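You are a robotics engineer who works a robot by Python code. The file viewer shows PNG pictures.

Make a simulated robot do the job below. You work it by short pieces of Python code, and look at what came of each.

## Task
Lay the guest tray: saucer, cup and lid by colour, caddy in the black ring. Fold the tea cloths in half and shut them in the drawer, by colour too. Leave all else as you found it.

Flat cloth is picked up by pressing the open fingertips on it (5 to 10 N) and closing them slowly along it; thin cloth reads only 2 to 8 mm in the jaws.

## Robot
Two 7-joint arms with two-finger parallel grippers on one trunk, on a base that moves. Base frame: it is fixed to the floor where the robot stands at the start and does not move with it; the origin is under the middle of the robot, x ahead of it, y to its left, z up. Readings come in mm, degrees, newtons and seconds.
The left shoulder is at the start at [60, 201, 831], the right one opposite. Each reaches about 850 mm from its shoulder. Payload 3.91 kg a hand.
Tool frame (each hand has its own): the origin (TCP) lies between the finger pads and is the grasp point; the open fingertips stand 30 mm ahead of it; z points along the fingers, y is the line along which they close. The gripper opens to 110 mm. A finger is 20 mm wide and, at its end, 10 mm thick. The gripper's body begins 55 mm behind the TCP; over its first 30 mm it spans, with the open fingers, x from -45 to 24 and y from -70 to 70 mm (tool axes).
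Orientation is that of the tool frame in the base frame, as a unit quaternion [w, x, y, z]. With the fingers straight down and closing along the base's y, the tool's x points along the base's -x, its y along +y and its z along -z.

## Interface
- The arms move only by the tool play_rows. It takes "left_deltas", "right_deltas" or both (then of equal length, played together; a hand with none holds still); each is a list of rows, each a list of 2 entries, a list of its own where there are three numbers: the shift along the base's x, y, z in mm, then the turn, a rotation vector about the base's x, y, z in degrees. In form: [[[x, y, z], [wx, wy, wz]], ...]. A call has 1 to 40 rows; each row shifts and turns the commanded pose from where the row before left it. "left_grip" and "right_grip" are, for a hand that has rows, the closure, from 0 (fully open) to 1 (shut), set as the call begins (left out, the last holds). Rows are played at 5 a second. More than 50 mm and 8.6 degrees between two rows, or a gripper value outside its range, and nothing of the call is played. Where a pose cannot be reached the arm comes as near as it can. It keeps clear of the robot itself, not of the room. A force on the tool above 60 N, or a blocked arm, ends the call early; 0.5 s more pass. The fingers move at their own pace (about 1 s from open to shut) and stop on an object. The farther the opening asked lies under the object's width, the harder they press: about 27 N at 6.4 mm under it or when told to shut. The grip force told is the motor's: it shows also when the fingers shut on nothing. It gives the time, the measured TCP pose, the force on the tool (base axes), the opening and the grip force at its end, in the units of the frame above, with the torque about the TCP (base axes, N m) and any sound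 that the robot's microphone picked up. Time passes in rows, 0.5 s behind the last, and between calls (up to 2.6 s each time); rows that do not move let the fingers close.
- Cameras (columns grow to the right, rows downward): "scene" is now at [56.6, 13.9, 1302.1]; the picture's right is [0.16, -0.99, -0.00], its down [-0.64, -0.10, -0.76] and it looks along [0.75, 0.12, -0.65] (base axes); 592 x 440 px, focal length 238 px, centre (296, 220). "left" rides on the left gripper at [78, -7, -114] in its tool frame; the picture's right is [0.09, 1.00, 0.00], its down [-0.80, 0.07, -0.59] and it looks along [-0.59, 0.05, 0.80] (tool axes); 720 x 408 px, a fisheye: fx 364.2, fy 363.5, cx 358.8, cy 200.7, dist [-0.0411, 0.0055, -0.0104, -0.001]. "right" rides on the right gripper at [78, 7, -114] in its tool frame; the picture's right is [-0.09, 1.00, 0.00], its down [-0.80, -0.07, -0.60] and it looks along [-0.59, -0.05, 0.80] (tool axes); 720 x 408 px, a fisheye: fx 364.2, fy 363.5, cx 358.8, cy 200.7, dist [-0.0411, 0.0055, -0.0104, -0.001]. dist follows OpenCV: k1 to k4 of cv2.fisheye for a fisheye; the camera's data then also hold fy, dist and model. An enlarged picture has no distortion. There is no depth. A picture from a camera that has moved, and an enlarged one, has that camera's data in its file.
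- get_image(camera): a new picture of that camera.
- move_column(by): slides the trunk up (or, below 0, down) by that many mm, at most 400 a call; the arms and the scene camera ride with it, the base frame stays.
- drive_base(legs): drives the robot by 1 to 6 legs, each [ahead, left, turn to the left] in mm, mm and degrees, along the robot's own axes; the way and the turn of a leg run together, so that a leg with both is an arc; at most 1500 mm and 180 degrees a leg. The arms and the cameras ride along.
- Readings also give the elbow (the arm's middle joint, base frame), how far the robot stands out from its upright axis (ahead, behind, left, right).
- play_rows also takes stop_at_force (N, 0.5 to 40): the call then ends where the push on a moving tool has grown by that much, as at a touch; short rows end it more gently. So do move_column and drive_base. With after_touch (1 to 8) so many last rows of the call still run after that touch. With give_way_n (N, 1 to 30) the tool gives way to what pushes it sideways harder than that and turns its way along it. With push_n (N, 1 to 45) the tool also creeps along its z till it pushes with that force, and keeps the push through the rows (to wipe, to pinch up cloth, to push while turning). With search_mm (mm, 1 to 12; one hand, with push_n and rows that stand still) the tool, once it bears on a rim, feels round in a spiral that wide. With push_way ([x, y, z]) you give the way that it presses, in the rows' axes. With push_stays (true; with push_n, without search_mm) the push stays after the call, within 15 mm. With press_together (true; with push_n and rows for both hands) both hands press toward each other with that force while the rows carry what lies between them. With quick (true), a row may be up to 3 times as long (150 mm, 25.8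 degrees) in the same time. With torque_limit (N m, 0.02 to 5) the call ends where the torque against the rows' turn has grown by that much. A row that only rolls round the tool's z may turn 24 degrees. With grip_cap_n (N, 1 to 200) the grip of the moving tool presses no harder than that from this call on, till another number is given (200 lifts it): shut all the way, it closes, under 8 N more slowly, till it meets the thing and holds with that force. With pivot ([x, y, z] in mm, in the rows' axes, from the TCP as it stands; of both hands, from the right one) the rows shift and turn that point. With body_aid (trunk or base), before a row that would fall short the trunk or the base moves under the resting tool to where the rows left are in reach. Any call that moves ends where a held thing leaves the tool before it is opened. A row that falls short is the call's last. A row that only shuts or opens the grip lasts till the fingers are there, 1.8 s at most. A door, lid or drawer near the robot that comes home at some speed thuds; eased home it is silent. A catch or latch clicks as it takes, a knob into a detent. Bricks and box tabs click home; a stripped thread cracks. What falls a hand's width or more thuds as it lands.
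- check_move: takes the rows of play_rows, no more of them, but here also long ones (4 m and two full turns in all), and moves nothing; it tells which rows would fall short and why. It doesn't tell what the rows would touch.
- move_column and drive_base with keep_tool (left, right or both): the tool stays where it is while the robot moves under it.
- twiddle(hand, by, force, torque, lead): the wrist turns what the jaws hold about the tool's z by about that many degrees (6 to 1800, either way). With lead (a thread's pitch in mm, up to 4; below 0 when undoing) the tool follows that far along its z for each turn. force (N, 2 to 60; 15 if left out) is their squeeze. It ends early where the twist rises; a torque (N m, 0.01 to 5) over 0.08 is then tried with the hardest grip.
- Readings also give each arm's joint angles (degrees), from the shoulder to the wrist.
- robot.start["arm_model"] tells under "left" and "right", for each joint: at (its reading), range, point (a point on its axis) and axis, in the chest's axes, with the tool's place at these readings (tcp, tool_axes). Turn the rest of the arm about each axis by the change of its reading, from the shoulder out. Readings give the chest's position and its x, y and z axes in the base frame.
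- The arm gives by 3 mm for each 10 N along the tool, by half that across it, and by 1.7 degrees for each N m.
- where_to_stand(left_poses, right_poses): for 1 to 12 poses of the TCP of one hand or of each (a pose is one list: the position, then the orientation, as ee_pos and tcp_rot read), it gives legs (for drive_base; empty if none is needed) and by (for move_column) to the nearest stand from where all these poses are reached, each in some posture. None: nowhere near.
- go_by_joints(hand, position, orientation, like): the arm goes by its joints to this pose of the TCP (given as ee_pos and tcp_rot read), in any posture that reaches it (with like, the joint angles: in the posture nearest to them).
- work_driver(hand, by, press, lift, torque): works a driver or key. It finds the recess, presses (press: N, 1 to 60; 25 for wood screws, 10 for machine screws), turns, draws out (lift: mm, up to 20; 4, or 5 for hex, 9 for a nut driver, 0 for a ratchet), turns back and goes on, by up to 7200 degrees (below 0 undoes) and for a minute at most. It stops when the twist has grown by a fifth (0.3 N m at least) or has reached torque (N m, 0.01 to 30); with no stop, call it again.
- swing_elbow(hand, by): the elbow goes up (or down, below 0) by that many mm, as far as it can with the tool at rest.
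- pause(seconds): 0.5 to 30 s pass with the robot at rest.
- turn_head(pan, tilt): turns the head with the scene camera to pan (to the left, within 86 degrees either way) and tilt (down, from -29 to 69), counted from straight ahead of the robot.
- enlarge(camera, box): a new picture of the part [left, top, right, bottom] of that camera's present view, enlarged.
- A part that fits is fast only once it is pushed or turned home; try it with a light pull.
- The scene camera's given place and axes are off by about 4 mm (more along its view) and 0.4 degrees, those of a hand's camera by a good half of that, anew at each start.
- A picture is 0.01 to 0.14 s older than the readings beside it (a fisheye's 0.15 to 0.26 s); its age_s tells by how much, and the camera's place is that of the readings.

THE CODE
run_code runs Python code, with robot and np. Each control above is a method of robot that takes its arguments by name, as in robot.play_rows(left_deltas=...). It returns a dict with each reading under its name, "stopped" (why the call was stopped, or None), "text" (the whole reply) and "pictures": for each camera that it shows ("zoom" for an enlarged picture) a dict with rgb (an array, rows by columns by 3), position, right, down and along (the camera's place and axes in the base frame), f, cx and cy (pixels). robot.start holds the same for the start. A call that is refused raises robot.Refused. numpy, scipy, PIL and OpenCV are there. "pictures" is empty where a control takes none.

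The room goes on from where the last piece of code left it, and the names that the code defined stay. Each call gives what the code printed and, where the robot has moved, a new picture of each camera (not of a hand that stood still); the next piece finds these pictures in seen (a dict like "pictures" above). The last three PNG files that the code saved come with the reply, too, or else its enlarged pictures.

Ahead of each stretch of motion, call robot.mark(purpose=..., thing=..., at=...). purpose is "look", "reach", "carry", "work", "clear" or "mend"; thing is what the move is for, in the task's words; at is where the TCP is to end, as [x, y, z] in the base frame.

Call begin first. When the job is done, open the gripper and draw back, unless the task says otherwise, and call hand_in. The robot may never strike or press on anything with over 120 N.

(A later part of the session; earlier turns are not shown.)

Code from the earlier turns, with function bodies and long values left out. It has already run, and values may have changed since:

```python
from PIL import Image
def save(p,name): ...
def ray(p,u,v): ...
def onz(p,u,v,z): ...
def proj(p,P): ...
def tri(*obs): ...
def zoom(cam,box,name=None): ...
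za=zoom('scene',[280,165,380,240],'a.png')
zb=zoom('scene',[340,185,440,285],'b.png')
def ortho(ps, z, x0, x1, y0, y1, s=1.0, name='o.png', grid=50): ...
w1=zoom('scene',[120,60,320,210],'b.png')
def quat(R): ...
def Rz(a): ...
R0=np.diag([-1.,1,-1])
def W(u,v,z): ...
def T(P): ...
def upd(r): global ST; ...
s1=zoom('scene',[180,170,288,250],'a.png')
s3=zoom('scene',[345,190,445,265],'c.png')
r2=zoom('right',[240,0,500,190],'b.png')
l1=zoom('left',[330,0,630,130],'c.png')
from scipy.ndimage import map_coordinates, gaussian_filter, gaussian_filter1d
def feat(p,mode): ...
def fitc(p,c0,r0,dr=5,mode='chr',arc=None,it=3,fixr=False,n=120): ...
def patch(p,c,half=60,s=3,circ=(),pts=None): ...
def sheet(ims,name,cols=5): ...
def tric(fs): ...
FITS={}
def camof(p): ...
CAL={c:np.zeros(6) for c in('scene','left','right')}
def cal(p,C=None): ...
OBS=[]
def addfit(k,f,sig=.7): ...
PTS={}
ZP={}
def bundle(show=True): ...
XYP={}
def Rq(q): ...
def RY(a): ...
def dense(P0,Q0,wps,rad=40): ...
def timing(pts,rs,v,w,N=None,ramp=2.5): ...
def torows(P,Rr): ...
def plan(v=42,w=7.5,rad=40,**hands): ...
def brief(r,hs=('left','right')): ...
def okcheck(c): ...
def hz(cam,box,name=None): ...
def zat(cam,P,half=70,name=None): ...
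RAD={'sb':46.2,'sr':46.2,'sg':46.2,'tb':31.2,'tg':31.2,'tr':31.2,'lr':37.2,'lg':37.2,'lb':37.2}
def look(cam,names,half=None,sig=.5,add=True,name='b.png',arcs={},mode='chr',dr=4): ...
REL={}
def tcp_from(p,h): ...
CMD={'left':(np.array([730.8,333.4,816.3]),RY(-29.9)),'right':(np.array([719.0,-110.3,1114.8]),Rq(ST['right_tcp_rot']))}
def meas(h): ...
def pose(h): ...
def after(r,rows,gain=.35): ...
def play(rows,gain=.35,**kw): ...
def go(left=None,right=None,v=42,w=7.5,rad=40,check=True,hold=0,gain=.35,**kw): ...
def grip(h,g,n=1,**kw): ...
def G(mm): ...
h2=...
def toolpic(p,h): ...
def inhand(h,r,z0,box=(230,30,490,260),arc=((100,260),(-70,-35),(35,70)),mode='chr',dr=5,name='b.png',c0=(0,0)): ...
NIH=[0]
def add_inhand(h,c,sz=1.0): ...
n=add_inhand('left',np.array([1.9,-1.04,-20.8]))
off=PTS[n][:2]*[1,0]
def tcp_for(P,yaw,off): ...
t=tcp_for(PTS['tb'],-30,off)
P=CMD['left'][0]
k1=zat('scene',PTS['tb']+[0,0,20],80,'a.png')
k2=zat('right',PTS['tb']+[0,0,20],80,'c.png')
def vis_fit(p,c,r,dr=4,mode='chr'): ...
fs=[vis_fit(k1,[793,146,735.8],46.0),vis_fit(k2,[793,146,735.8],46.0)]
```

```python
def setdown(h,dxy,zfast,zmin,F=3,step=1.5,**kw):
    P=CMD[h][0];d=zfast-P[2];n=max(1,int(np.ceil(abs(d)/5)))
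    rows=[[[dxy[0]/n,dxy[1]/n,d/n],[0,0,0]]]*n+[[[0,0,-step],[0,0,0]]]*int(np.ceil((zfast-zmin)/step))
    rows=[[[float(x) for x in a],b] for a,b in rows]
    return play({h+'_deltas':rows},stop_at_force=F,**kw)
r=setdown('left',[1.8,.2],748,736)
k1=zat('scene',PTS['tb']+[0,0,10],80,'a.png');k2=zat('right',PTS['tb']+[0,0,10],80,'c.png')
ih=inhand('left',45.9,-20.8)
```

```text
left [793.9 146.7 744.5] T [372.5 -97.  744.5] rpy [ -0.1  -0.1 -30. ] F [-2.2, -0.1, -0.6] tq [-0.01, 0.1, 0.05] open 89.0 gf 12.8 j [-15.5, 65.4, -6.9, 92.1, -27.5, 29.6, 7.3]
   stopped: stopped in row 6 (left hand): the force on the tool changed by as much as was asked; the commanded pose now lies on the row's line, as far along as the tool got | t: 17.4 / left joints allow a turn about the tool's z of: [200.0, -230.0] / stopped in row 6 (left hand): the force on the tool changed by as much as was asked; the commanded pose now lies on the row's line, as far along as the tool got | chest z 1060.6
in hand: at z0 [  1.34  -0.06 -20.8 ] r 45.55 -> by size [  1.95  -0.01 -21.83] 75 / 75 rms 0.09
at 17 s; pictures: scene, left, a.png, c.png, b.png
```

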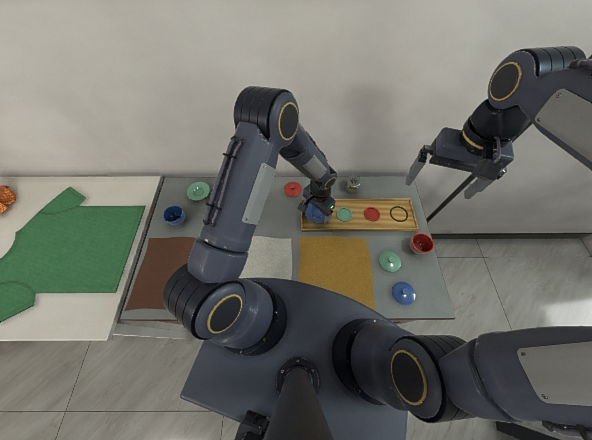

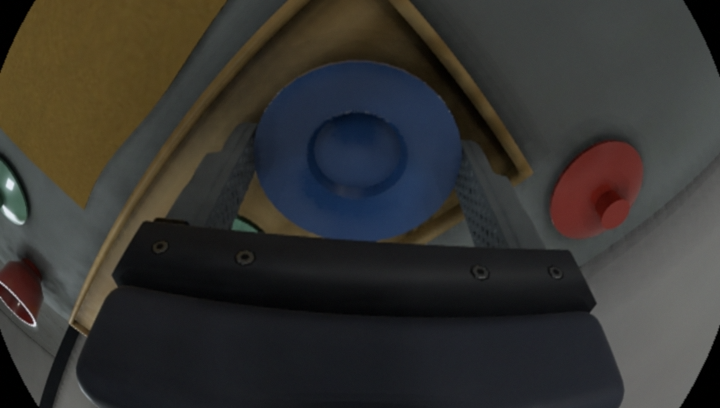

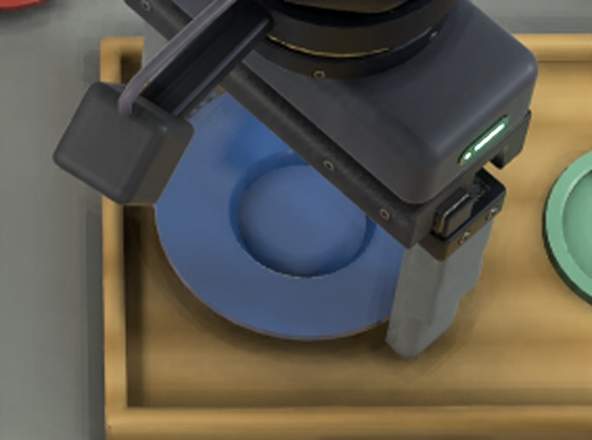

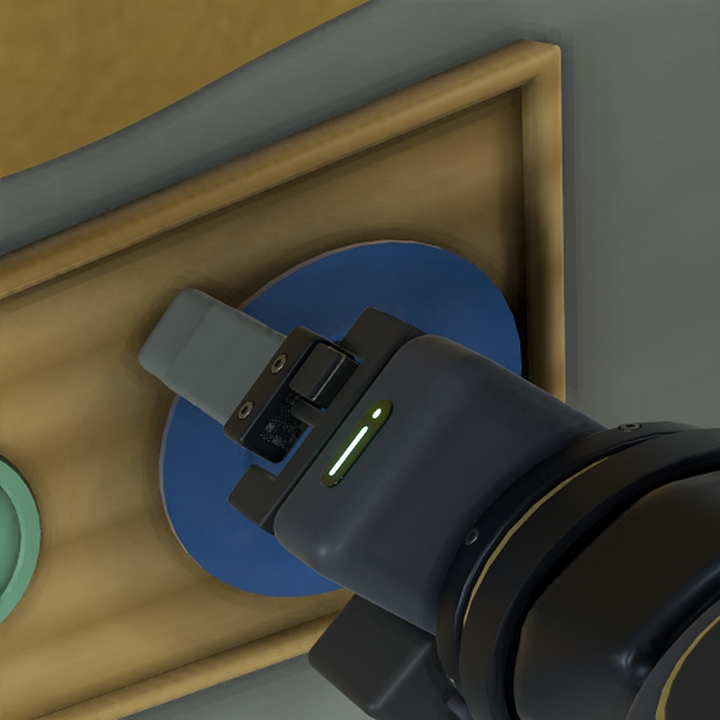

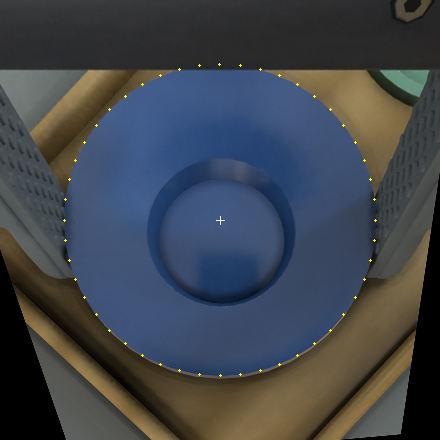

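```python
fs=[vis_fit(k1,[793,146,723.5],46.0),vis_fit(k2,[793,146,723.5],46.0)]
for f in fs: print(f['c'],f['n'],f['c'][:2]-PTS['tb'][:2])
print(tric(fs), CMD['left'][0],tcp_from(seen['left'],'left')[0])
g1=zat('scene',PTS['tr'],45);g2=zat('right',PTS['tr'],45)
sheet([patch(cal(p),PTS['tr'],45,5,[]) for p in(g1,g2,za)],'a.png')
```

```text
[794.92 145.99 723.5 ] 60 [1.45 0.17]
[796.29 147.75 723.5 ] 46 [2.82 1.93]
(array([795.01, 146.36, 724.99]), [0.9, 0.9], [np.float64(45.9), np.float64(45.9)]) [793.9 146.7 744.5] [793.15 147.12 743.1 ]
at 17 s; pictures: a.png
```

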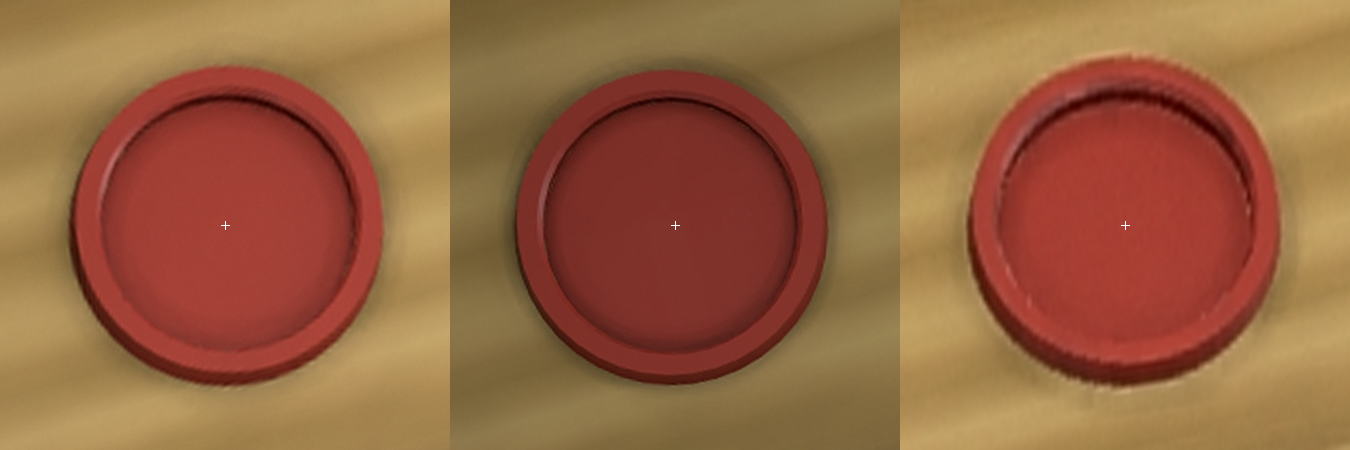

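```python
rows=[[[-.7,-.3,-.8],[0,0,0]]]*2+[[[0,0,-1.],[0,0,0]]]*5
r=play({'left_deltas':rows},stop_at_force=4)
k1=zat('scene',PTS['tb']+[0,0,10],80);k2=zat('right',PTS['tb']+[0,0,10],80)
fs=[vis_fit(k1,[793,146,722],46.0),vis_fit(k2,[793,146,722],46.0)]
for f in fs: print(f['c'],f['n'],f['c'][:2]-PTS['tb'][:2])
print(tric(fs), CMD['left'][0],tcp_from(robot.get_image(camera='left')['pictures']['left'],'left')[0])
ih=inhand('left',45.9,-20.8)
```

```text
left [793.5 146.6 744.6] T [372.1 -97.  744.6] rpy [  0.1  -0.2 -29.9] F [-0.1, -0.2, -0.4] tq [0.07, -0.02, -0.02] open 89.0 gf 13.1 j [-15.7, 65.3, -7.1, 92.3, -27.5, 29.4, 7.5]
   stopped: stopped in row 4 (left hand): the force on the tool changed by as much as was asked; the commanded pose now lies on the row's line, as far along as the tool got | t: 18.7 / left joints allow a turn about the tool's z of: [200.0, -230.0] / stopped in row 4 (left hand): the force on the tool changed by as much as was asked; the commanded pose now lies on the row's line, as far along as the tool got | chest z 1060.6
[795.14 146.05 722.  ] 59 [1.67 0.23]
[796.51 148.66 722.  ] 48 [3.04 2.84]
(array([794.62, 146.42, 724.9 ]), [1.1, 1.1], [np.float64(45.8), np.float64(45.7)]) [793.5 146.6 744.6] [793.03 146.55 743.57]
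in hand: at z0 [  1.34  -0.04 -20.8 ] r 45.55 -> by size [  1.95   0.01 -21.84] 75 / 75 rms 0.10
at 19 s; pictures: scene, b.png
```

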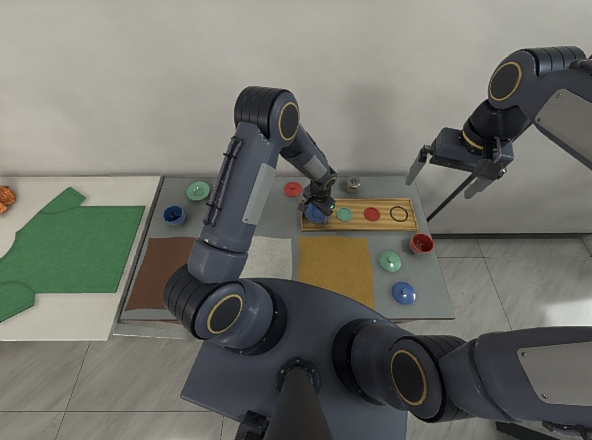

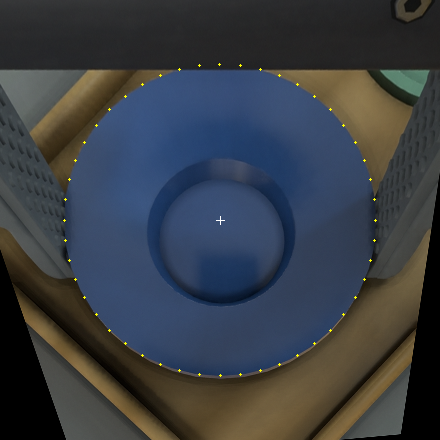

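```python
robot.mark(purpose='clear',thing='blue saucer',at=[793,146,810])
grip('left',G(102))
p=PTS['sg'];P=CMD['left'][0]
robot.mark(purpose='reach',thing='green saucer',at=[p[0],p[1],734.5])
go(left=[([P[0],P[1],825],-30,45),([p[0]-3,p[1]-3,815],44)])
PTS['Sb']=np.array([793.5,145.8,723.2]);RAD['Sb']=46
for k in('sb','sg','sr'):RAD[k]=45.9
look('left',['sg','sr'],name='a.png');look('scene',['Sb'],name='b.png');look('right',['Sb'],name='c.png');ZP['sg']=(713.9,.7);bundle(False);print(CAL,PTS['sg'],PTS['sr'],PTS['Sb'],PTS['tb'])
```

```text
left [791.2 147.3 743.8] T [370.1 -95.6 743.8] rpy [  0.1  -0.2 -29.9] F [-0.4, -0.6, 0.2] tq [0.03, 0.03, 0.01] open 102.5 gf 0.1 j [-15.7, 65.4, -7.1, 92.4, -27.5, 29.3, 7.6]
   stopped: None | t: 19.4 / left joints allow a turn about the tool's z of: [200.0, -230.0] | chest z 1060.7
left [754.3 628.6 814. ] T [476.2 375.3 814. ] rpy [ 0.1  0.5 43.7] F [-0.1, 0.1, 0.0] tq [0.02, 0.0, -0.02] open 102.5 gf 0.1 j [33.4, 47.1, -15.9, 72.3, -4.0, 48.2, 3.3]
   stopped: None | t: 23.1 / left joints allow a turn about the tool's z of: [200.0, -200.0] | chest z 1060.9
sg fit [757.59 632.83 714.17] d [-2.01  2.48  0.  ] r 45.49 120 / 120
sr fit [770.08 517.53 714.2 ] d [-1.6   1.22  0.  ] r 45.33 69 / 120
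Sb fit [794.74 145.72 723.2 ] d [ 1.24 -0.08  0.  ] r 45.28 98 / 120
Sb fit [795.85 145.9  723.2 ] d [2.35 0.1  0.  ] r 45.25 95 / 120
{'scene': array([-2.13,  0.79, -0.08,  0.11, -0.21,  0.02]), 'left': array([ 0.21, -2.12, -1.09,  0.01,  0.1 , -0.28]), 'right': array([-1.2 ,  0.33, -0.43,  0.13, -0.13, -0.01])} [756.86 631.6  714.02] [769.95 517.2  714.14] [794.15 146.71 722.16] [792.   146.64 709.47]
at 23 s; pictures: scene, left, a.png, b.png, c.png
```

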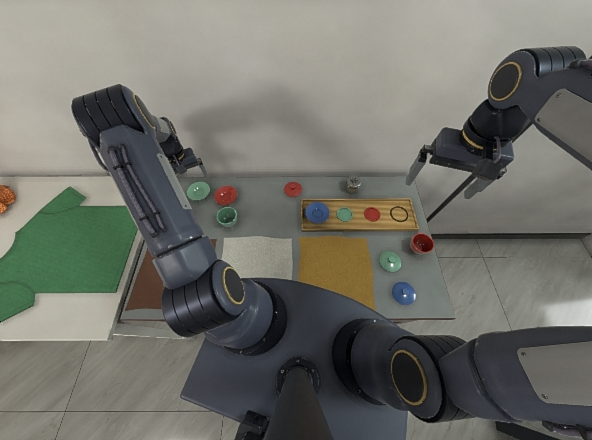

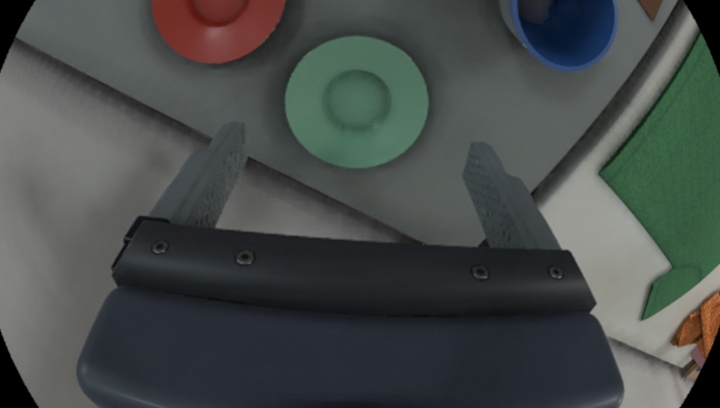

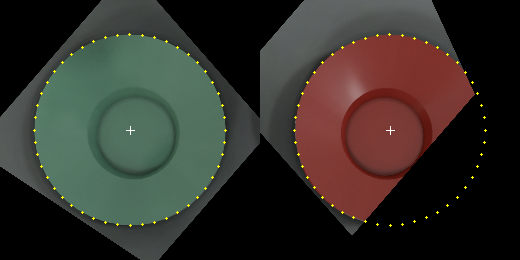

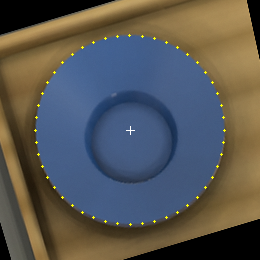

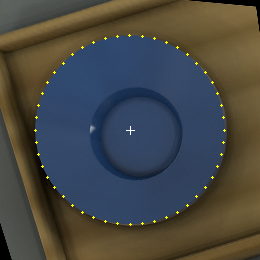

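```python
def aim(h,k,**kw):
    """where the commanded TCP has to go in xy so that it is over object k (relative measurement)"""
    f=look(h,[k],add=False,name='a.png',**kw)[k];P,_=tcp_from(f['p'],h)
    d=f['c'][:2]-P[:2];print('rel',d);return CMD[h][0][:2]+d
t=aim('left','sg');print(t)
r=go(left=[([t[0],t[1],785],44),([t[0],t[1],734.8],44)],v=25,left_grip=G(107))
if not r['stopped'] and np.linalg.norm(r['left_force'])<3:
    grip('left',1,grip_cap_n=15)
    ih=inhand('left',45.7,-20.8)
```

```text
sg fit [756.51 631.8  714.02] d [-0.35  0.19  0.  ] r 45.51 115 / 120
rel [2.87 2.29]
[758.67 630.08]
left [757.5 630.8 733.7] T [479.9 376.4 733.7] rpy [-0.2  0.1 43.8] F [-0.6, 0.2, -0.3] tq [0.01, -0.04, -0.01] open 107.2 gf 0.1 j [36.9, 57.3, -14.7, 68.1, -2.9, 41.4, 2.5]
   stopped: None | t: 24.8 / left joints allow a turn about the tool's z of: [200.0, -200.0] | chest z 1060.9
left [757.5 630.4 733.4] T [479.8 376.1 733.4] rpy [-0.3  0.2 43.8] F [0.3, -0.8, 0.5] tq [-0.02, -0.02, 0.02] open 88.8 gf 13.1 j [37.0, 57.4, -14.7, 67.8, -2.8, 41.8, 2.4]
   stopped: None | t: 26.1 / left joints allow a turn about the tool's z of: [200.0, -200.0] | chest z 1060.9
in hand: at z0 [  1.21  -0.17 -20.8 ] r 46.19 -> by size [  0.34  -0.25 -19.37] 75 / 75 rms 0.20
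at 26 s; pictures: scene, left, a.png, b.png
```

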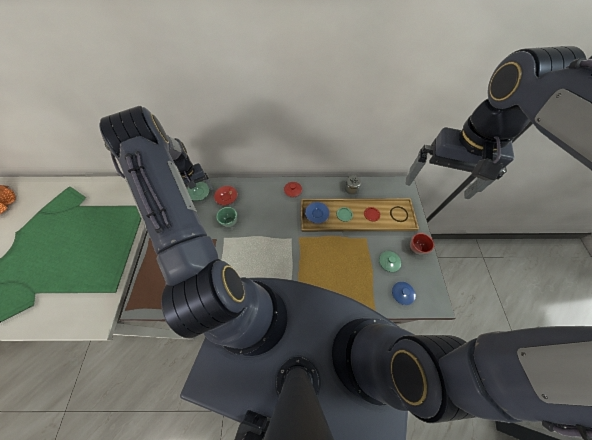

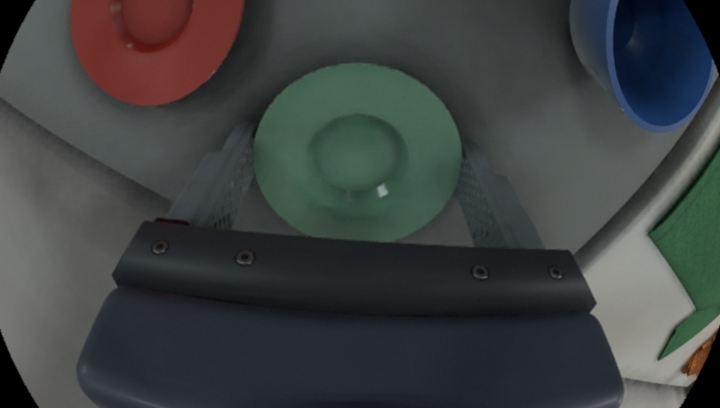

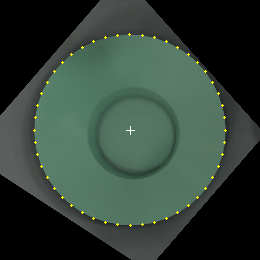

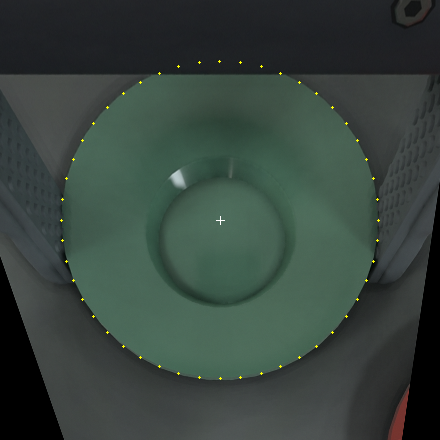

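```python
def held_vs(k,zt,r,cams=('scene','right'),name='a.png',mode='chr',dr=4):
    c=np.array([PTS[k][0],PTS[k][1],zt]);fs=[]
    for cam in cams:
        f=vis_fit(zat(cam,c,r*1.6),c,r,dr=dr,mode=mode)
        if f is not None: print(cam,f['c'],f['n'],'off',f['c'][:2]-PTS[k][:2]);fs.append(f)
    if len(fs)>1: print('tri',tric(fs)[:2],'off',tric(fs)[0][:2]-PTS[k][:2])
    sheet([patch(f['p'],f['c'],r*1.5,200/(r*1.5),[f['r']]) for f in fs],name);return fs
t=tcp_for(PTS['tg'],-30,np.array([.6,0]));print(t)
robot.mark(purpose='carry',thing='green saucer',at=[t[0],t[1],743])
P=CMD['left'][0]
go(left=[([P[0],P[1],805],44),([t[0],t[1],800],-30),([t[0],t[1],755],-30)],v=40)
fs=held_vs('tg',755-19.5,45.7);print(CMD['left'][0],tcp_from(robot.get_image(camera='left')['pictures']['left'],'left')[0])
ih=inhand('left',45.7,-20)
```

```text
[822.48  46.4 ]
left [822.8  45.1 756.1] T [ 370.3 -202.6  756.1] rpy [ -0.1  -0.3 -30. ] F [0.1, 0.5, -2.0] tq [0.02, -0.01, 0.0] open 88.6 gf 15.8 j [-24.0, 73.1, -4.0, 76.2, -22.9, 40.4, 11.4]
   stopped: None | t: 30.6 / left joints allow a turn about the tool's z of: [200.0, -210.0] | chest z 1061.3
scene [822.79  44.06 735.5 ] 50 off [-0.21 -2.04]
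right [824.73  45.22 735.5 ] 56 off [ 1.73 -0.88]
tri (array([823.8 ,  44.56, 735.53]), [1.0, 1.0]) off [ 0.8  -1.54]
[822.59  45.95 755.38] [822.86  44.52 755.25]
in hand: at z0 [  0.95  -0.17 -20.  ] r 45.77 -> by size [  0.82  -0.18 -19.79] 75 / 75 rms 0.09
at 31 s; pictures: scene, left, a.png, b.png
```

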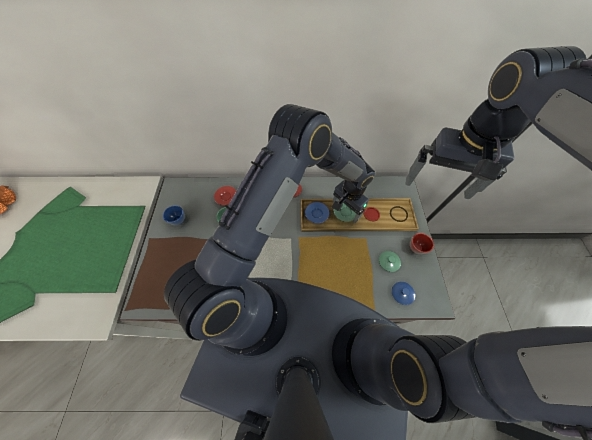

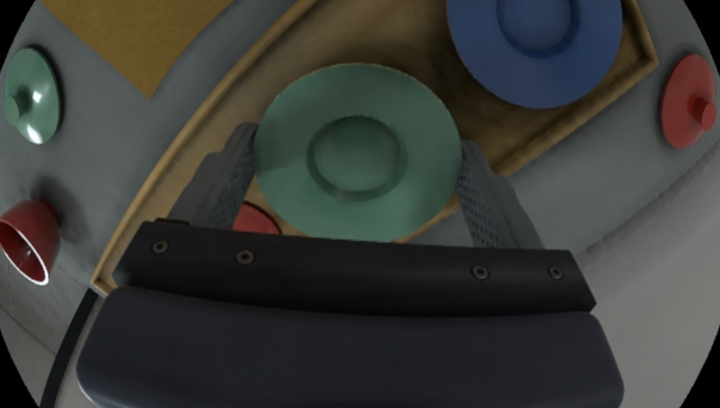

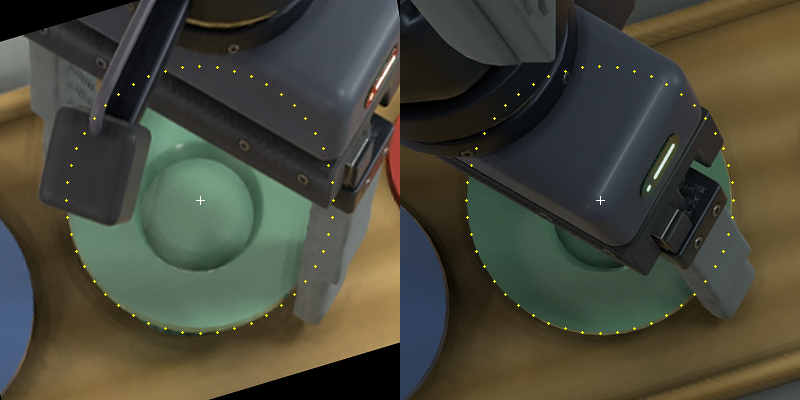

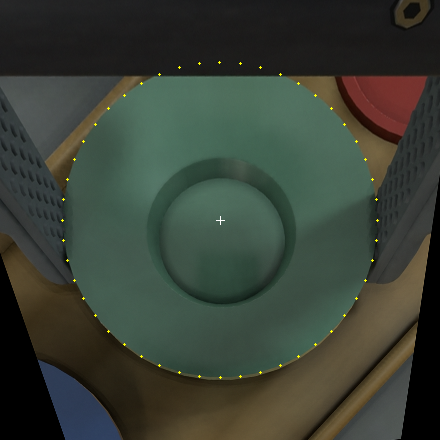

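```python
r=setdown('left',[-.7,1.2],747,737,F=4)
z=CMD['left'][0][2];zz=tcp_from(robot.get_image(camera='left')['pictures']['left'],'left')[0][2];print(z,zz)
ih=inhand('left',45.7,-20)
if r['stopped'] and (z+zz)/2<744.2:
    robot.mark(purpose='clear',thing='green saucer',at=[823,46,810])
    grip('left',G(102))
    p=PTS['sr'];P=CMD['left'][0]
    robot.mark(purpose='reach',thing='red saucer',at=[p[0],p[1],734.5])
    go(left=[([P[0],P[1],825],-30,45),([p[0]-2,p[1]-2,815],35)])
    PTS['Sg']=np.array([823,46,722.2]);RAD['Sg']=45.5
    look('scene',['Sg'],name='b.png');look('right',['Sg'],name='c.png');print(PTS['tg'])
    t=aim('left','sr')
```

```text
left [821.   46.8 743.7] T [ 369.1 -200.4  743.7] rpy [ -0.1  -0.3 -30. ] F [0.6, 0.1, -0.5] tq [-0.01, 0.01, -0.02] open 88.6 gf 15.9 j [-23.6, 74.6, -4.3, 75.8, -23.0, 39.2, 11.5]
   stopped: stopped in row 7 (left hand): the force on the tool changed by as much as was asked; the commanded pose now lies on the row's line, as far along as the tool got | t: 32.4 / left joints allow a turn about the tool's z of: [200.0, -210.0] / stopped in row 7 (left hand): the force on the tool changed by as much as was asked; the commanded pose now lies on the row's line, as far along as the tool got | chest z 1061.2
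743.7 743.0973847631294
in hand: at z0 [  0.81  -0.16 -20.  ] r 45.73 -> by size [  0.76  -0.17 -19.91] 75 / 75 rms 0.10
left [821.5  45.5 744.9] T [ 369.2 -201.8  744.9] rpy [ -0.1  -0.1 -30. ] F [-0.7, -0.7, 0.4] tq [0.01, 0.02, 0.01] open 102.7 gf 0.0 j [-23.6, 74.7, -4.2, 75.5, -23.0, 39.5, 11.4]
   stopped: None | t: 33.1 / left joints allow a turn about the tool's z of: [200.0, -210.0] | chest z 1061.3
left [769.8 515.4 816.2] T [457.8 262.5 816.2] rpy [ 0.2  0.3 35. ] F [-0.3, 0.3, 0.0] tq [0.01, 0.02, -0.02] open 102.7 gf 0.1 j [19.7, 43.6, -17.7, 88.1, -7.8, 39.4, 9.3]
   stopped: None | t: 36.8 / left joints allow a turn about the tool's z of: [210.0, -210.0] | chest z 1061.3
Sg fit [823.99  45.11 722.2 ] d [ 0.99 -0.89  0.  ] r 45.75 114 / 120
Sg fit [821.89  45.12 722.2 ] d [-1.11 -0.88  0.  ] r 45.30 120 / 120
[823.   46.1 709.5]
sr fit [770.32 515.46 714.14] d [ 0.38 -1.74  0.  ] r 45.41 120 / 120
rel [1.37 0.73]
at 37 s; pictures: scene, left, b.png, c.png, a.png
```

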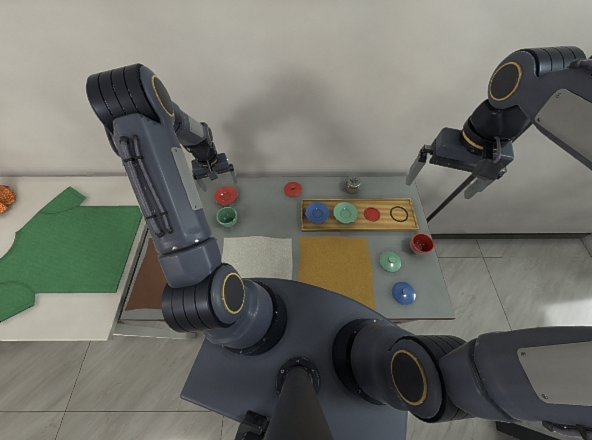

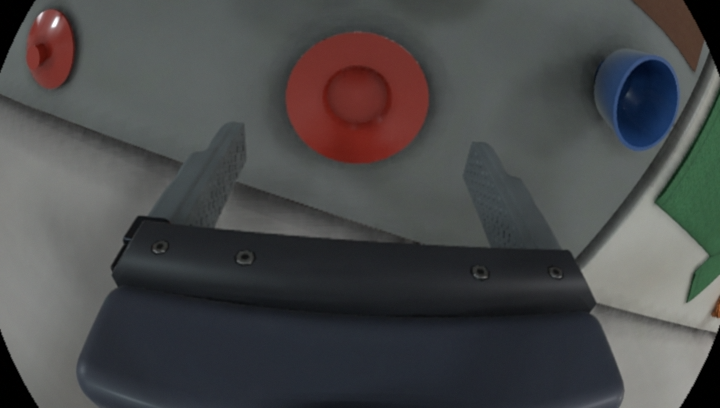

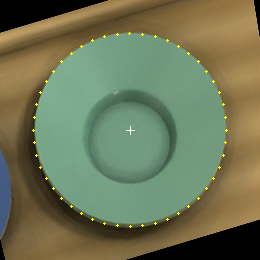

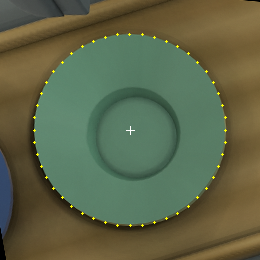

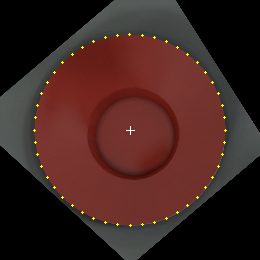

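```python
r=go(left=[([t[0],t[1],785],35),([t[0],t[1],734.5],35)],v=25,left_grip=G(107))
assert not r['stopped'] and np.linalg.norm(r['left_force'])<3
grip('left',1,grip_cap_n=15)
ih=inhand('left',45.7,-20)
# red cup place, from the earlier views with the new calibration
RAD.update(cr=36.5,cg=36.5,cb=36.5)
for k in('cr','cg','cb'):
    fs=[fitc(cal(f['p']),onz(cal(f['p']),*proj(f['p'],f['c'])[0],752),f['r'],dr=2) for f in FITS[k]];P,e,rs=tric(fs);PTS[k]=P;print(k,P,T(P),e,rs)
t=tcp_for(PTS['tr'],-30,np.array([ih[1][0],0]));P=CMD['left'][0];c=PTS['cr']
mv=dict(left=[([P[0],P[1],805],35),([t[0],t[1],800],-30),([t[0],t[1],755],-30)],right=[([c[0]-5,c[1]-5,1000],0,80),([c[0]-2,c[1]-2,860],0)],v=40)
go(**mv,check='only')
```

```text
left [771.6 513.4 736.8] T [458.9 260.1 736.8] rpy [ 0.1 -0.  35.2] F [-0.2, -0.4, 0.2] tq [-0.02, -0.02, 0.0] open 106.9 gf 0.0 j [23.5, 54.3, -16.5, 84.8, -6.8, 31.4, 8.7]
   stopped: None | t: 38.3 / left joints allow a turn about the tool's z of: [220.0, -210.0] | chest z 1061.3
left [771.7 513.6 737.2] T [459.1 260.2 737.2] rpy [-0.   0.4 35. ] F [0.4, 0.1, -0.5] tq [0.0, 0.02, 0.0] open 86.3 gf 16.4 j [23.6, 54.3, -16.5, 84.5, -6.8, 31.9, 8.6]
   stopped: None | t: 40.1 / left joints allow a turn about the tool's z of: [220.0, -210.0] | chest z 1061.3
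in hand: at z0 [ -1.59  -0.43 -20.  ] r 44.66 -> by size [  0.23  -0.27 -23.1 ] 74 / 75 rms 0.01
cr [ 765.44 -227.7   751.45] [ 235.38 -446.52  751.45] [1.2, 1.5, 0.4] [np.float64(32.8), np.float64(34.4), np.float64(32.8)]
cg [669.81 456.04 753.23] [344.77 235.15 753.23] [0.6, 0.8, 0.8] [np.float64(36.4), np.float64(36.3), np.float64(34.4)]
cb [620.81 647.24 751.63] [354.1  432.31 751.63] [1.1, 1.1] [np.float64(34.2), np.float64(34.5)]
every row is in reach
at 40 s; pictures: scene, left, b.png
```

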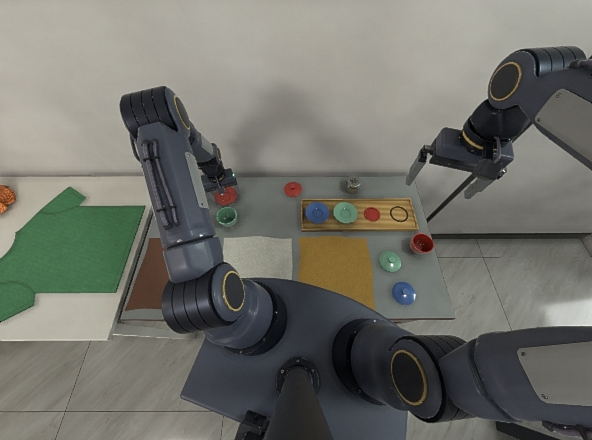

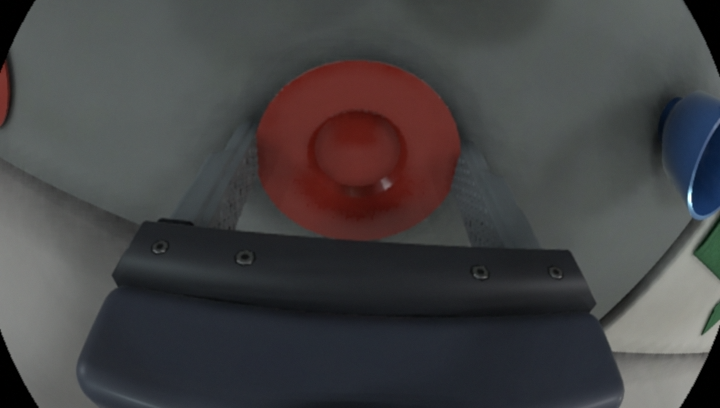

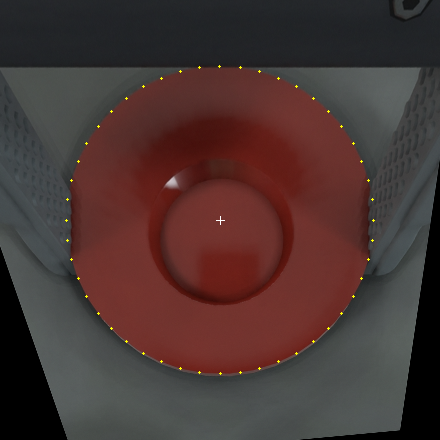

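```python
robot.mark(purpose='carry',thing='red saucer',at=[t[0],t[1],746])
mv['left'][-1]=([t[0],t[1],758],-30)
go(**mv)
ih=inhand('left',45.7,-23)
fs=held_vs('tr',758+ih[1][2],45.7);print(CMD['left'][0],tcp_from(robot.get_image(camera='left')['pictures']['left'],'left')[0],t)
```

```text
left [854.3 -52.4 758.2] T [ 371.8 -305.1  758.2] rpy [  0.3  -0.1 -30. ] F [-0.1, -0.2, 0.1] tq [-0.02, 0.01, -0.03] open 86.2 gf 15.6 j [-30.6, 85.7, -3.2, 50.7, -17.5, 55.0, 11.6]
right [ 761.1 -228.9  860.2] T [ 230.9 -446.4  860.2] rpy [ 0.1  0.1 -0.2] F [0.5, -0.4, 0.0] tq [0.03, 0.02, 0.0] open 110.1 gf 0.1 j [5.2, 35.9, -10.0, 103.7, -22.5, 38.3, 4.4]
   stopped: None | t: 45.3 / left joints allow a turn about the tool's z of: [200.0, -180.0] / right joints allow a turn about the tool's z of: [230.0, -200.0] | chest z 1061.2
in hand: at z0 [  0.09  -0.23 -23.  ] r 45.66 -> by size [  0.16  -0.23 -23.12] 74 / 75 rms 0.09
scene [854.89 -52.85 734.88] 58 off [1.31 1.32]
right [855.73 -53.89 734.88] 54 off [2.15 0.28]
tri (array([856.16, -53.14, 733.63]), [0.4, 0.4]) off [2.58 1.04]
[853.7  -53.48 758.07] [854.07 -51.81 757.97] [853.38 -54.06]
at 45 s; pictures: scene, right, left, b.png, a.png
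```

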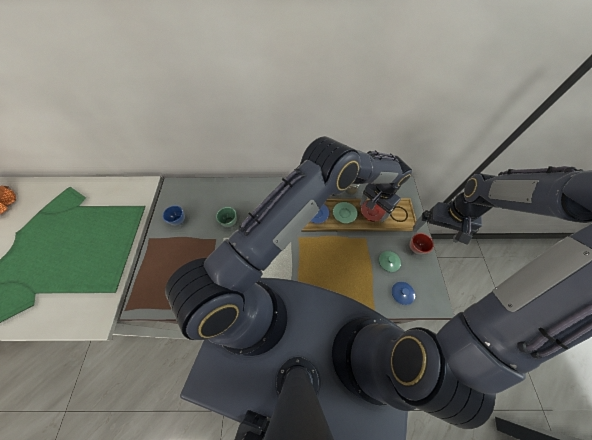

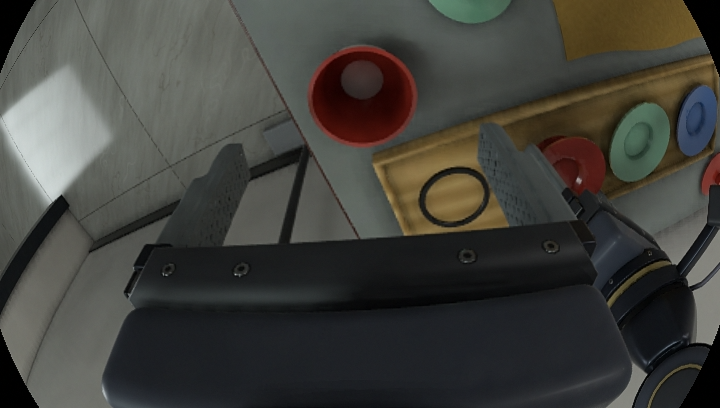

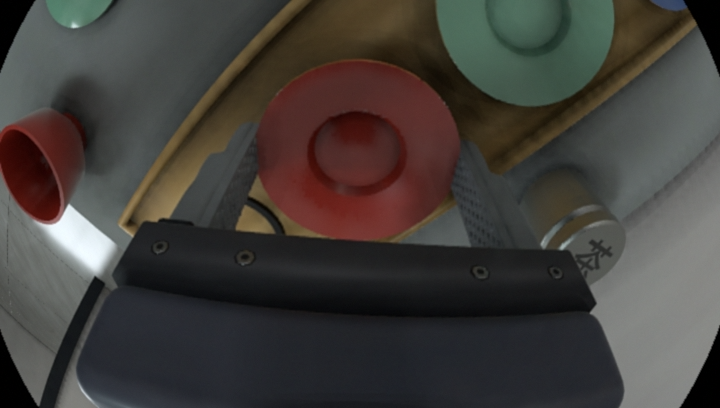

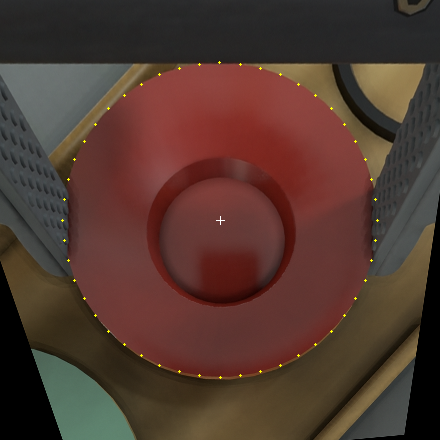

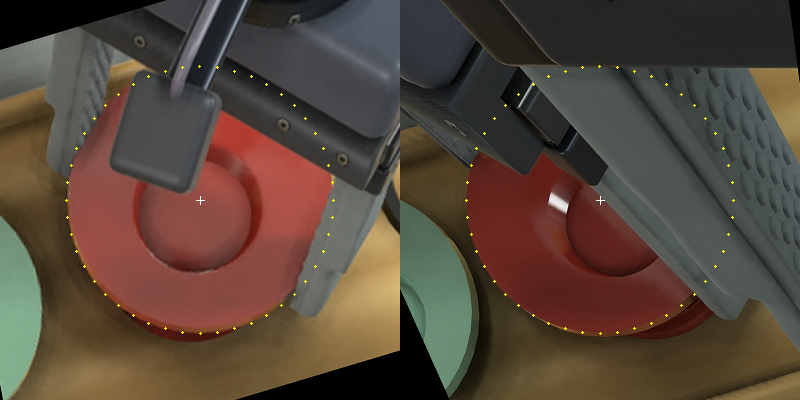

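```python
r=setdown('left',[-1.0,-1.3],750,740,F=4)
z=CMD['left'][0][2];zz=tcp_from(robot.get_image(camera='left')['pictures']['left'],'left')[0][2];print(z,zz)
ih=inhand('left',45.7,-23)
p=cal(zat('right',PTS['cr'],55,'c.png'))
fa=fitc(p,PTS['cr'],36.5,dr=1.8,mode='rgb');fb=fitc(p,PTS['cr'],33,dr=1.8,mode='rgb')
for f in(fa,fb):print(f['c'],f['r'],f['n'])
sheet([patch(p,f['c'],50,4,[f['r']]) for f in(fa,fb)],'a.png')
```

```text
left [853.  -53.4 747.4] T [ 370.3 -305.6  747.4] rpy [  0.3  -0.1 -30.1] F [0.1, 0.6, -0.2] tq [0.01, 0.06, 0.01] open 86.2 gf 15.6 j [-30.6, 87.1, -3.3, 50.2, -17.5, 54.1, 11.9]
   stopped: stopped in row 7 (left hand): the force on the tool changed by as much as was asked; the commanded pose now lies on the row's line, as far along as the tool got | t: 47.2 / left joints allow a turn about the tool's z of: [200.0, -180.0] / stopped in row 7 (left hand): the force on the tool changed by as much as was asked; the commanded pose now lies on the row's line, as far along as the tool got | chest z 1061.1
747.4 746.2398461049364
in hand: at z0 [  0.03  -0.22 -23.  ] r 45.66 -> by size [  0.11  -0.22 -23.12] 74 / 75 rms 0.10
[ 764.35 -227.99  751.45] 35.232663809568244 62
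[ 765.38 -228.73  751.45] 34.165642138960436 88
at 47 s; pictures: scene, left, b.png, c.png, a.png
```

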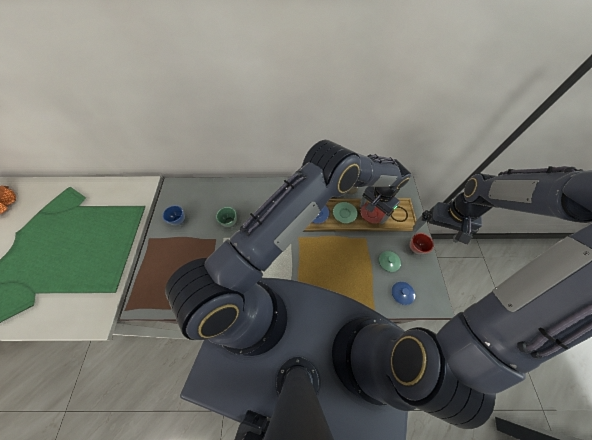

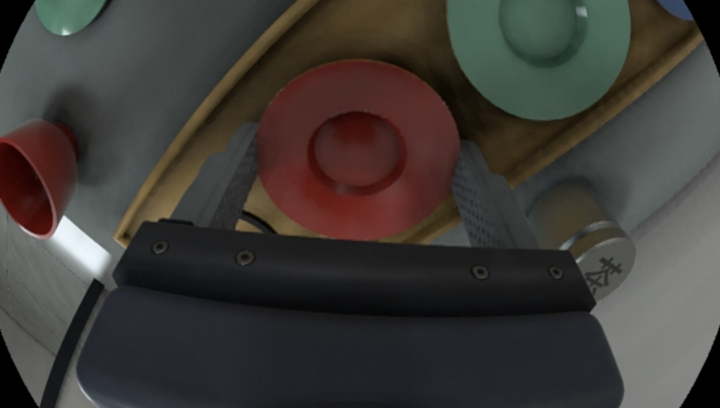

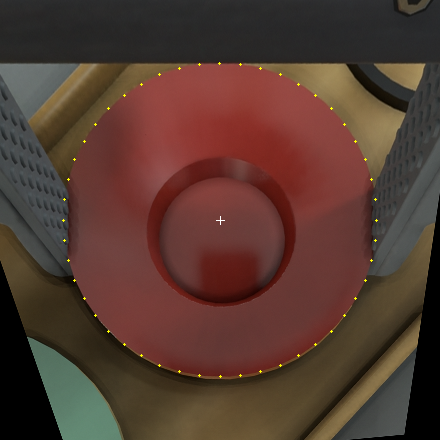

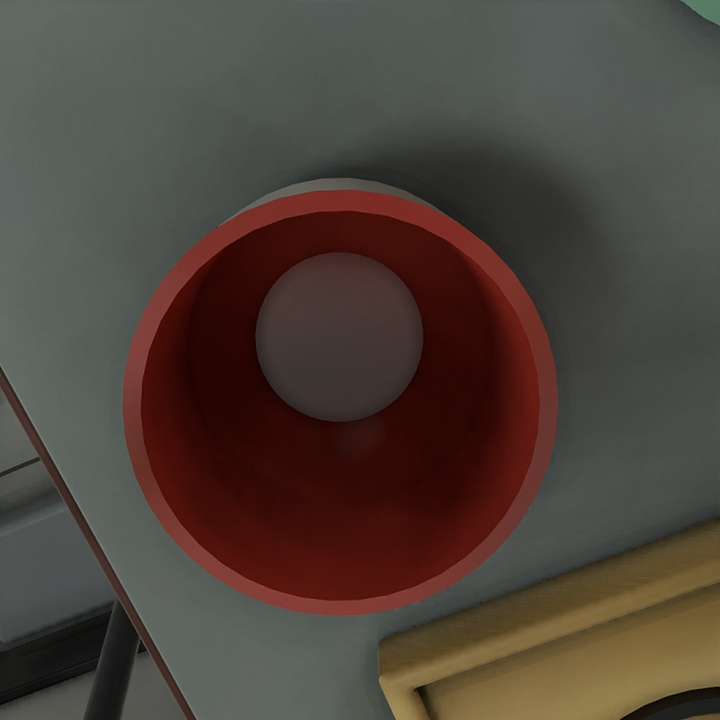

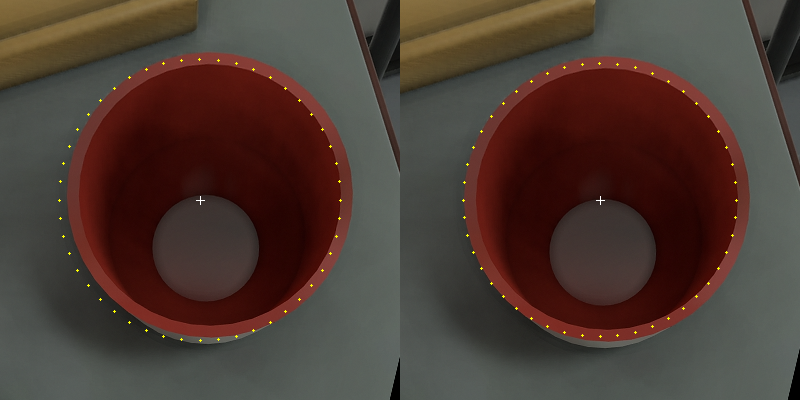

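```python
from scipy.optimize import minimize
def fitring(p,c0,radii,search=4,arc=None,n=120,scale=True):
    F=gaussian_filter(np.log(np.asarray(p['rgb']).astype(float)+25),(1.0,1.0,0));H,Wd=F.shape[:2]
    an=np.linspace(0,2*np.pi,n,endpoint=False) if arc is None else np.radians(np.concatenate([np.linspace(a,b,max(4,int(n*(b-a)/360))) for a,b in arc]))
    E=np.stack([np.cos(an),np.sin(an),0*an],1);c0=np.array(c0,float)
    def val(P):
        uv=proj(p,P);return np.stack([map_coordinates(F[...,j],[uv[:,1],uv[:,0]],order=1,mode='nearest') for j in range(3)],1)
    def sc(x,h=.45):
        c=c0+[x[0],x[1],0];s=1+(x[2]/radii[-1] if scale else 0)
        Rr=np.concatenate([E*(r*s-h) for r in radii]+[E*(r*s+h) for r in radii]);v=val(c+Rr);m=len(v)//2
        return -np.sqrt(np.linalg.norm(v[:m]-v[m:],axis=1)).mean()
    g=np.arange(-search,search+.01,.8);best=sorted([(sc([a,b,s],.7),a,b,s) for a in g for b in g for s in((-.8,0,.8) if scale else (0,))])[:3]
    s=min([minimize(sc,b[1:],method='Nelder-Mead',options=dict(xatol=.03,fatol=1e-5,initial_simplex=np.array(b[1:])+np.r_[np.zeros((1,3)),np.eye(3)*.5])) for b in best],key=lambda s:s.fun)
    k=1+(s.x[2]/radii[-1] if scale else 0)
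    return dict(c=c0+[s.x[0],s.x[1],0],r=radii[-1]*k,radii=[r*k for r in radii],p=p,score=-s.fun,n=n,N=n)
CUP=(32.8,35.7)
f=fitring(p,PTS['cr'],CUP);print(f['c'],f['radii'],f['score']);addfit('cr',f,.5)
ims=[patch(p,f['c'],50,3,f['radii'])]
for k,l in(('cr',(s3,r2,zb)),('cg',(s1,l1,w1)),('cb',(l1,w1))):
    for q in l:
        ff=fitring(cal(q),PTS[k],CUP);print(k,ff['c'],ff['r']);addfit(k,ff,1.0);ims.append(patch(ff['p'],ff['c'],50,3,ff['radii']))
sheet(ims,'a.png')
bundle(False);print(CAL,[PTS[k] for k in('cr','cg','cb')])
f=fitring(cal(p),PTS['cr'],CUP);P,_=tcp_from(p,'right');d=f['c'][:2]-P[:2];print('rel',d,f['r']);tr_=CMD['right'][0][:2]+d;print(tr_)
```

```text
[ 765.6  -230.46  751.45] [np.float64(32.715233841885684), np.float64(35.60773927302802)] 0.8550142338688592
cr [ 765.27 -228.88  751.45] 35.82001051078281
cr [ 766.42 -228.07  751.45] 35.63406975903388
cr [ 764.99 -227.96  751.45] 35.84539892906996
cg [669.27 456.01 753.23] 35.7882747968011
cg [670.31 455.54 753.23] 35.73638503467531
cg [668.06 456.19 753.23] 35.878648247737765
cb [620.53 646.52 751.63] 35.78880436241263
cb [621.24 648.27 751.63] 34.32947664903442
{'scene': array([-2.71,  0.21, -0.13,  0.07, -0.16,  0.03]), 'left': array([ 0.18, -2.04, -1.07,  0.01,  0.09, -0.25]), 'right': array([ 0.28,  0.57, -1.28,  0.1 , -0.3 , -0.06])} [array([ 766.07, -229.38,  750.79]), array([670.34, 456.99, 750.96]), array([620.92, 647.39, 751.03])]
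rel [4.62 0.75] 35.85301571485964
[ 767.24 -228.66]
at 47 s; pictures: a.png
```

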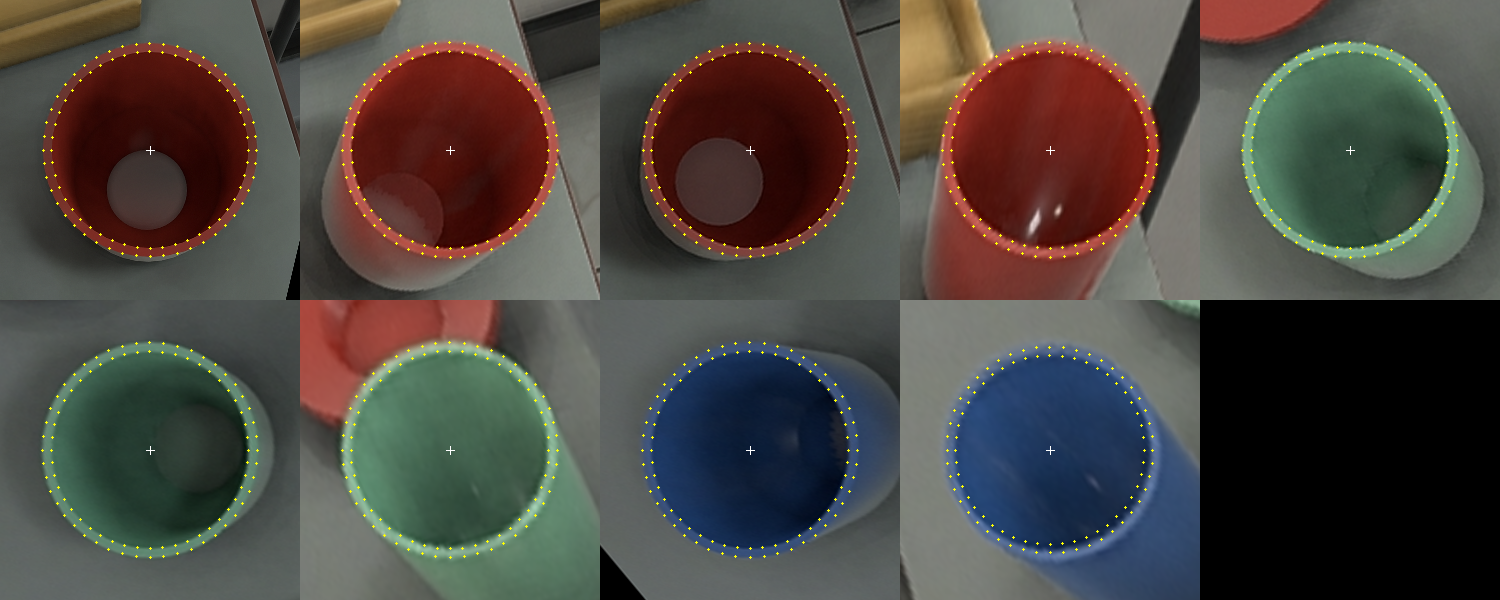

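```python
robot.mark(purpose='clear',thing='red saucer',at=[853,-54,820])
grip('left',G(102))
p=PTS['cg'];P=CMD['left'][0]
robot.mark(purpose='reach',thing='red cup and green cup',at=[tr_[0],tr_[1],757])
r=go(left=[([P[0],P[1],840],-30,50),([p[0]-1,p[1]-1,850],0)],right=[([tr_[0],tr_[1],820],0),([tr_[0],tr_[1],757],0)],right_grip=G(100))
assert not r['stopped'] and np.linalg.norm(r['right_force'])<3
grip('right',1,grip_cap_n=12)
PTS['Sr']=np.array([853.5,-54.5,722.8]);RAD['Sr']=45.5
look('scene',['Sb','Sg','Sr'],name='c.png');print([PTS[k] for k in('tb','tg','tr')])
def inring(h,radii,z0,name='b.png',arc=None,box=(230,30,490,260)):
    p=toolpic(hz(h,box),h);f=fitring(p,[0,0,z0],radii,arc=arc);o=p['position'];c=o+(f['c']-o)*radii[-1]/f['r']
    print('in hand: at z0',f['c'],'r %.2f'%f['r'],'-> by size',c,'score %.2f'%f['score'])
    if name: Image.fromarray(patch(p,f['c'],radii[-1]*1.5,200/(radii[-1]*1.5),f['radii'])).save(name)
    return f['c'],c
CUP=(32.9,35.8)
ih=inring('right',CUP,-6,arc=((35,325),))
```

```text
left [852.8 -53.5 747.5] T [ 370.  -305.7  747.5] rpy [  0.3  -0.1 -30.1] F [0.3, 0.1, -0.3] tq [-0.02, -0.02, -0.05] open 102.4 gf 0.0 j [-30.6, 87.2, -3.3, 50.1, -17.5, 54.2, 11.9]
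   stopped: None | t: 48.0 / left joints allow a turn about the tool's z of: [200.0, -180.0] | chest z 1061.2
left [669.6 455.2 848.2] T [344.3 234.4 848.2] rpy [-0.2  0.5 -0. ] F [-0.4, -0.4, 0.3] tq [0.01, 0.01, -0.03] open 102.4 gf 0.1 j [16.9, 27.8, -16.9, 114.8, -19.1, 29.5, -15.2]
right [ 763.8 -229.   756.5] T [ 233.4 -447.3  756.5] rpy [-0.   0.2 -0.2] F [0.7, -1.1, 0.3] tq [-0.02, 0.01, -0.02] open 100.1 gf 0.1 j [8.8, 51.4, -11.9, 100.1, -23.8, 25.5, 5.4]
   stopped: None | t: 52.5 / left joints allow a turn about the tool's z of: [190.0, -260.0] / right joints allow a turn about the tool's z of: [240.0, -210.0] | chest z 1060.5
right [ 763.9 -228.9  756.7] T [ 233.5 -447.2  756.7] rpy [ 0.1  0.2 -0.2] F [0.4, 0.7, 2.1] tq [-0.02, -0.03, 0.03] open 71.3 gf 10.8 j [8.9, 51.4, -11.8, 100.1, -23.8, 25.5, 5.4]
   stopped: None | t: 54.5 / right joints allow a turn about the tool's z of: [240.0, -210.0] | chest z 1060.5
Sb fit [793.86 146.3  722.31] d [-0.33 -0.23  0.  ] r 45.26 106 / 120
Sg fit [822.93  44.99 724.76] d [1.2  0.28 0.  ] r 45.25 98 / 120
Sr fit [853.28 -54.88 722.8 ] d [-0.22 -0.38  0.  ] r 45.83 111 / 120
[array([792.13, 146.47, 709.36]), array([823.13,  45.92, 709.39]), array([853.73, -54.43, 709.4 ])]
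in hand: at z0 [ 1.74  0.24 -6.  ] r 35.74 -> by size [ 1.87  0.23 -6.2 ] score 0.84
at 55 s; pictures: scene, right, left, c.png, b.png
```

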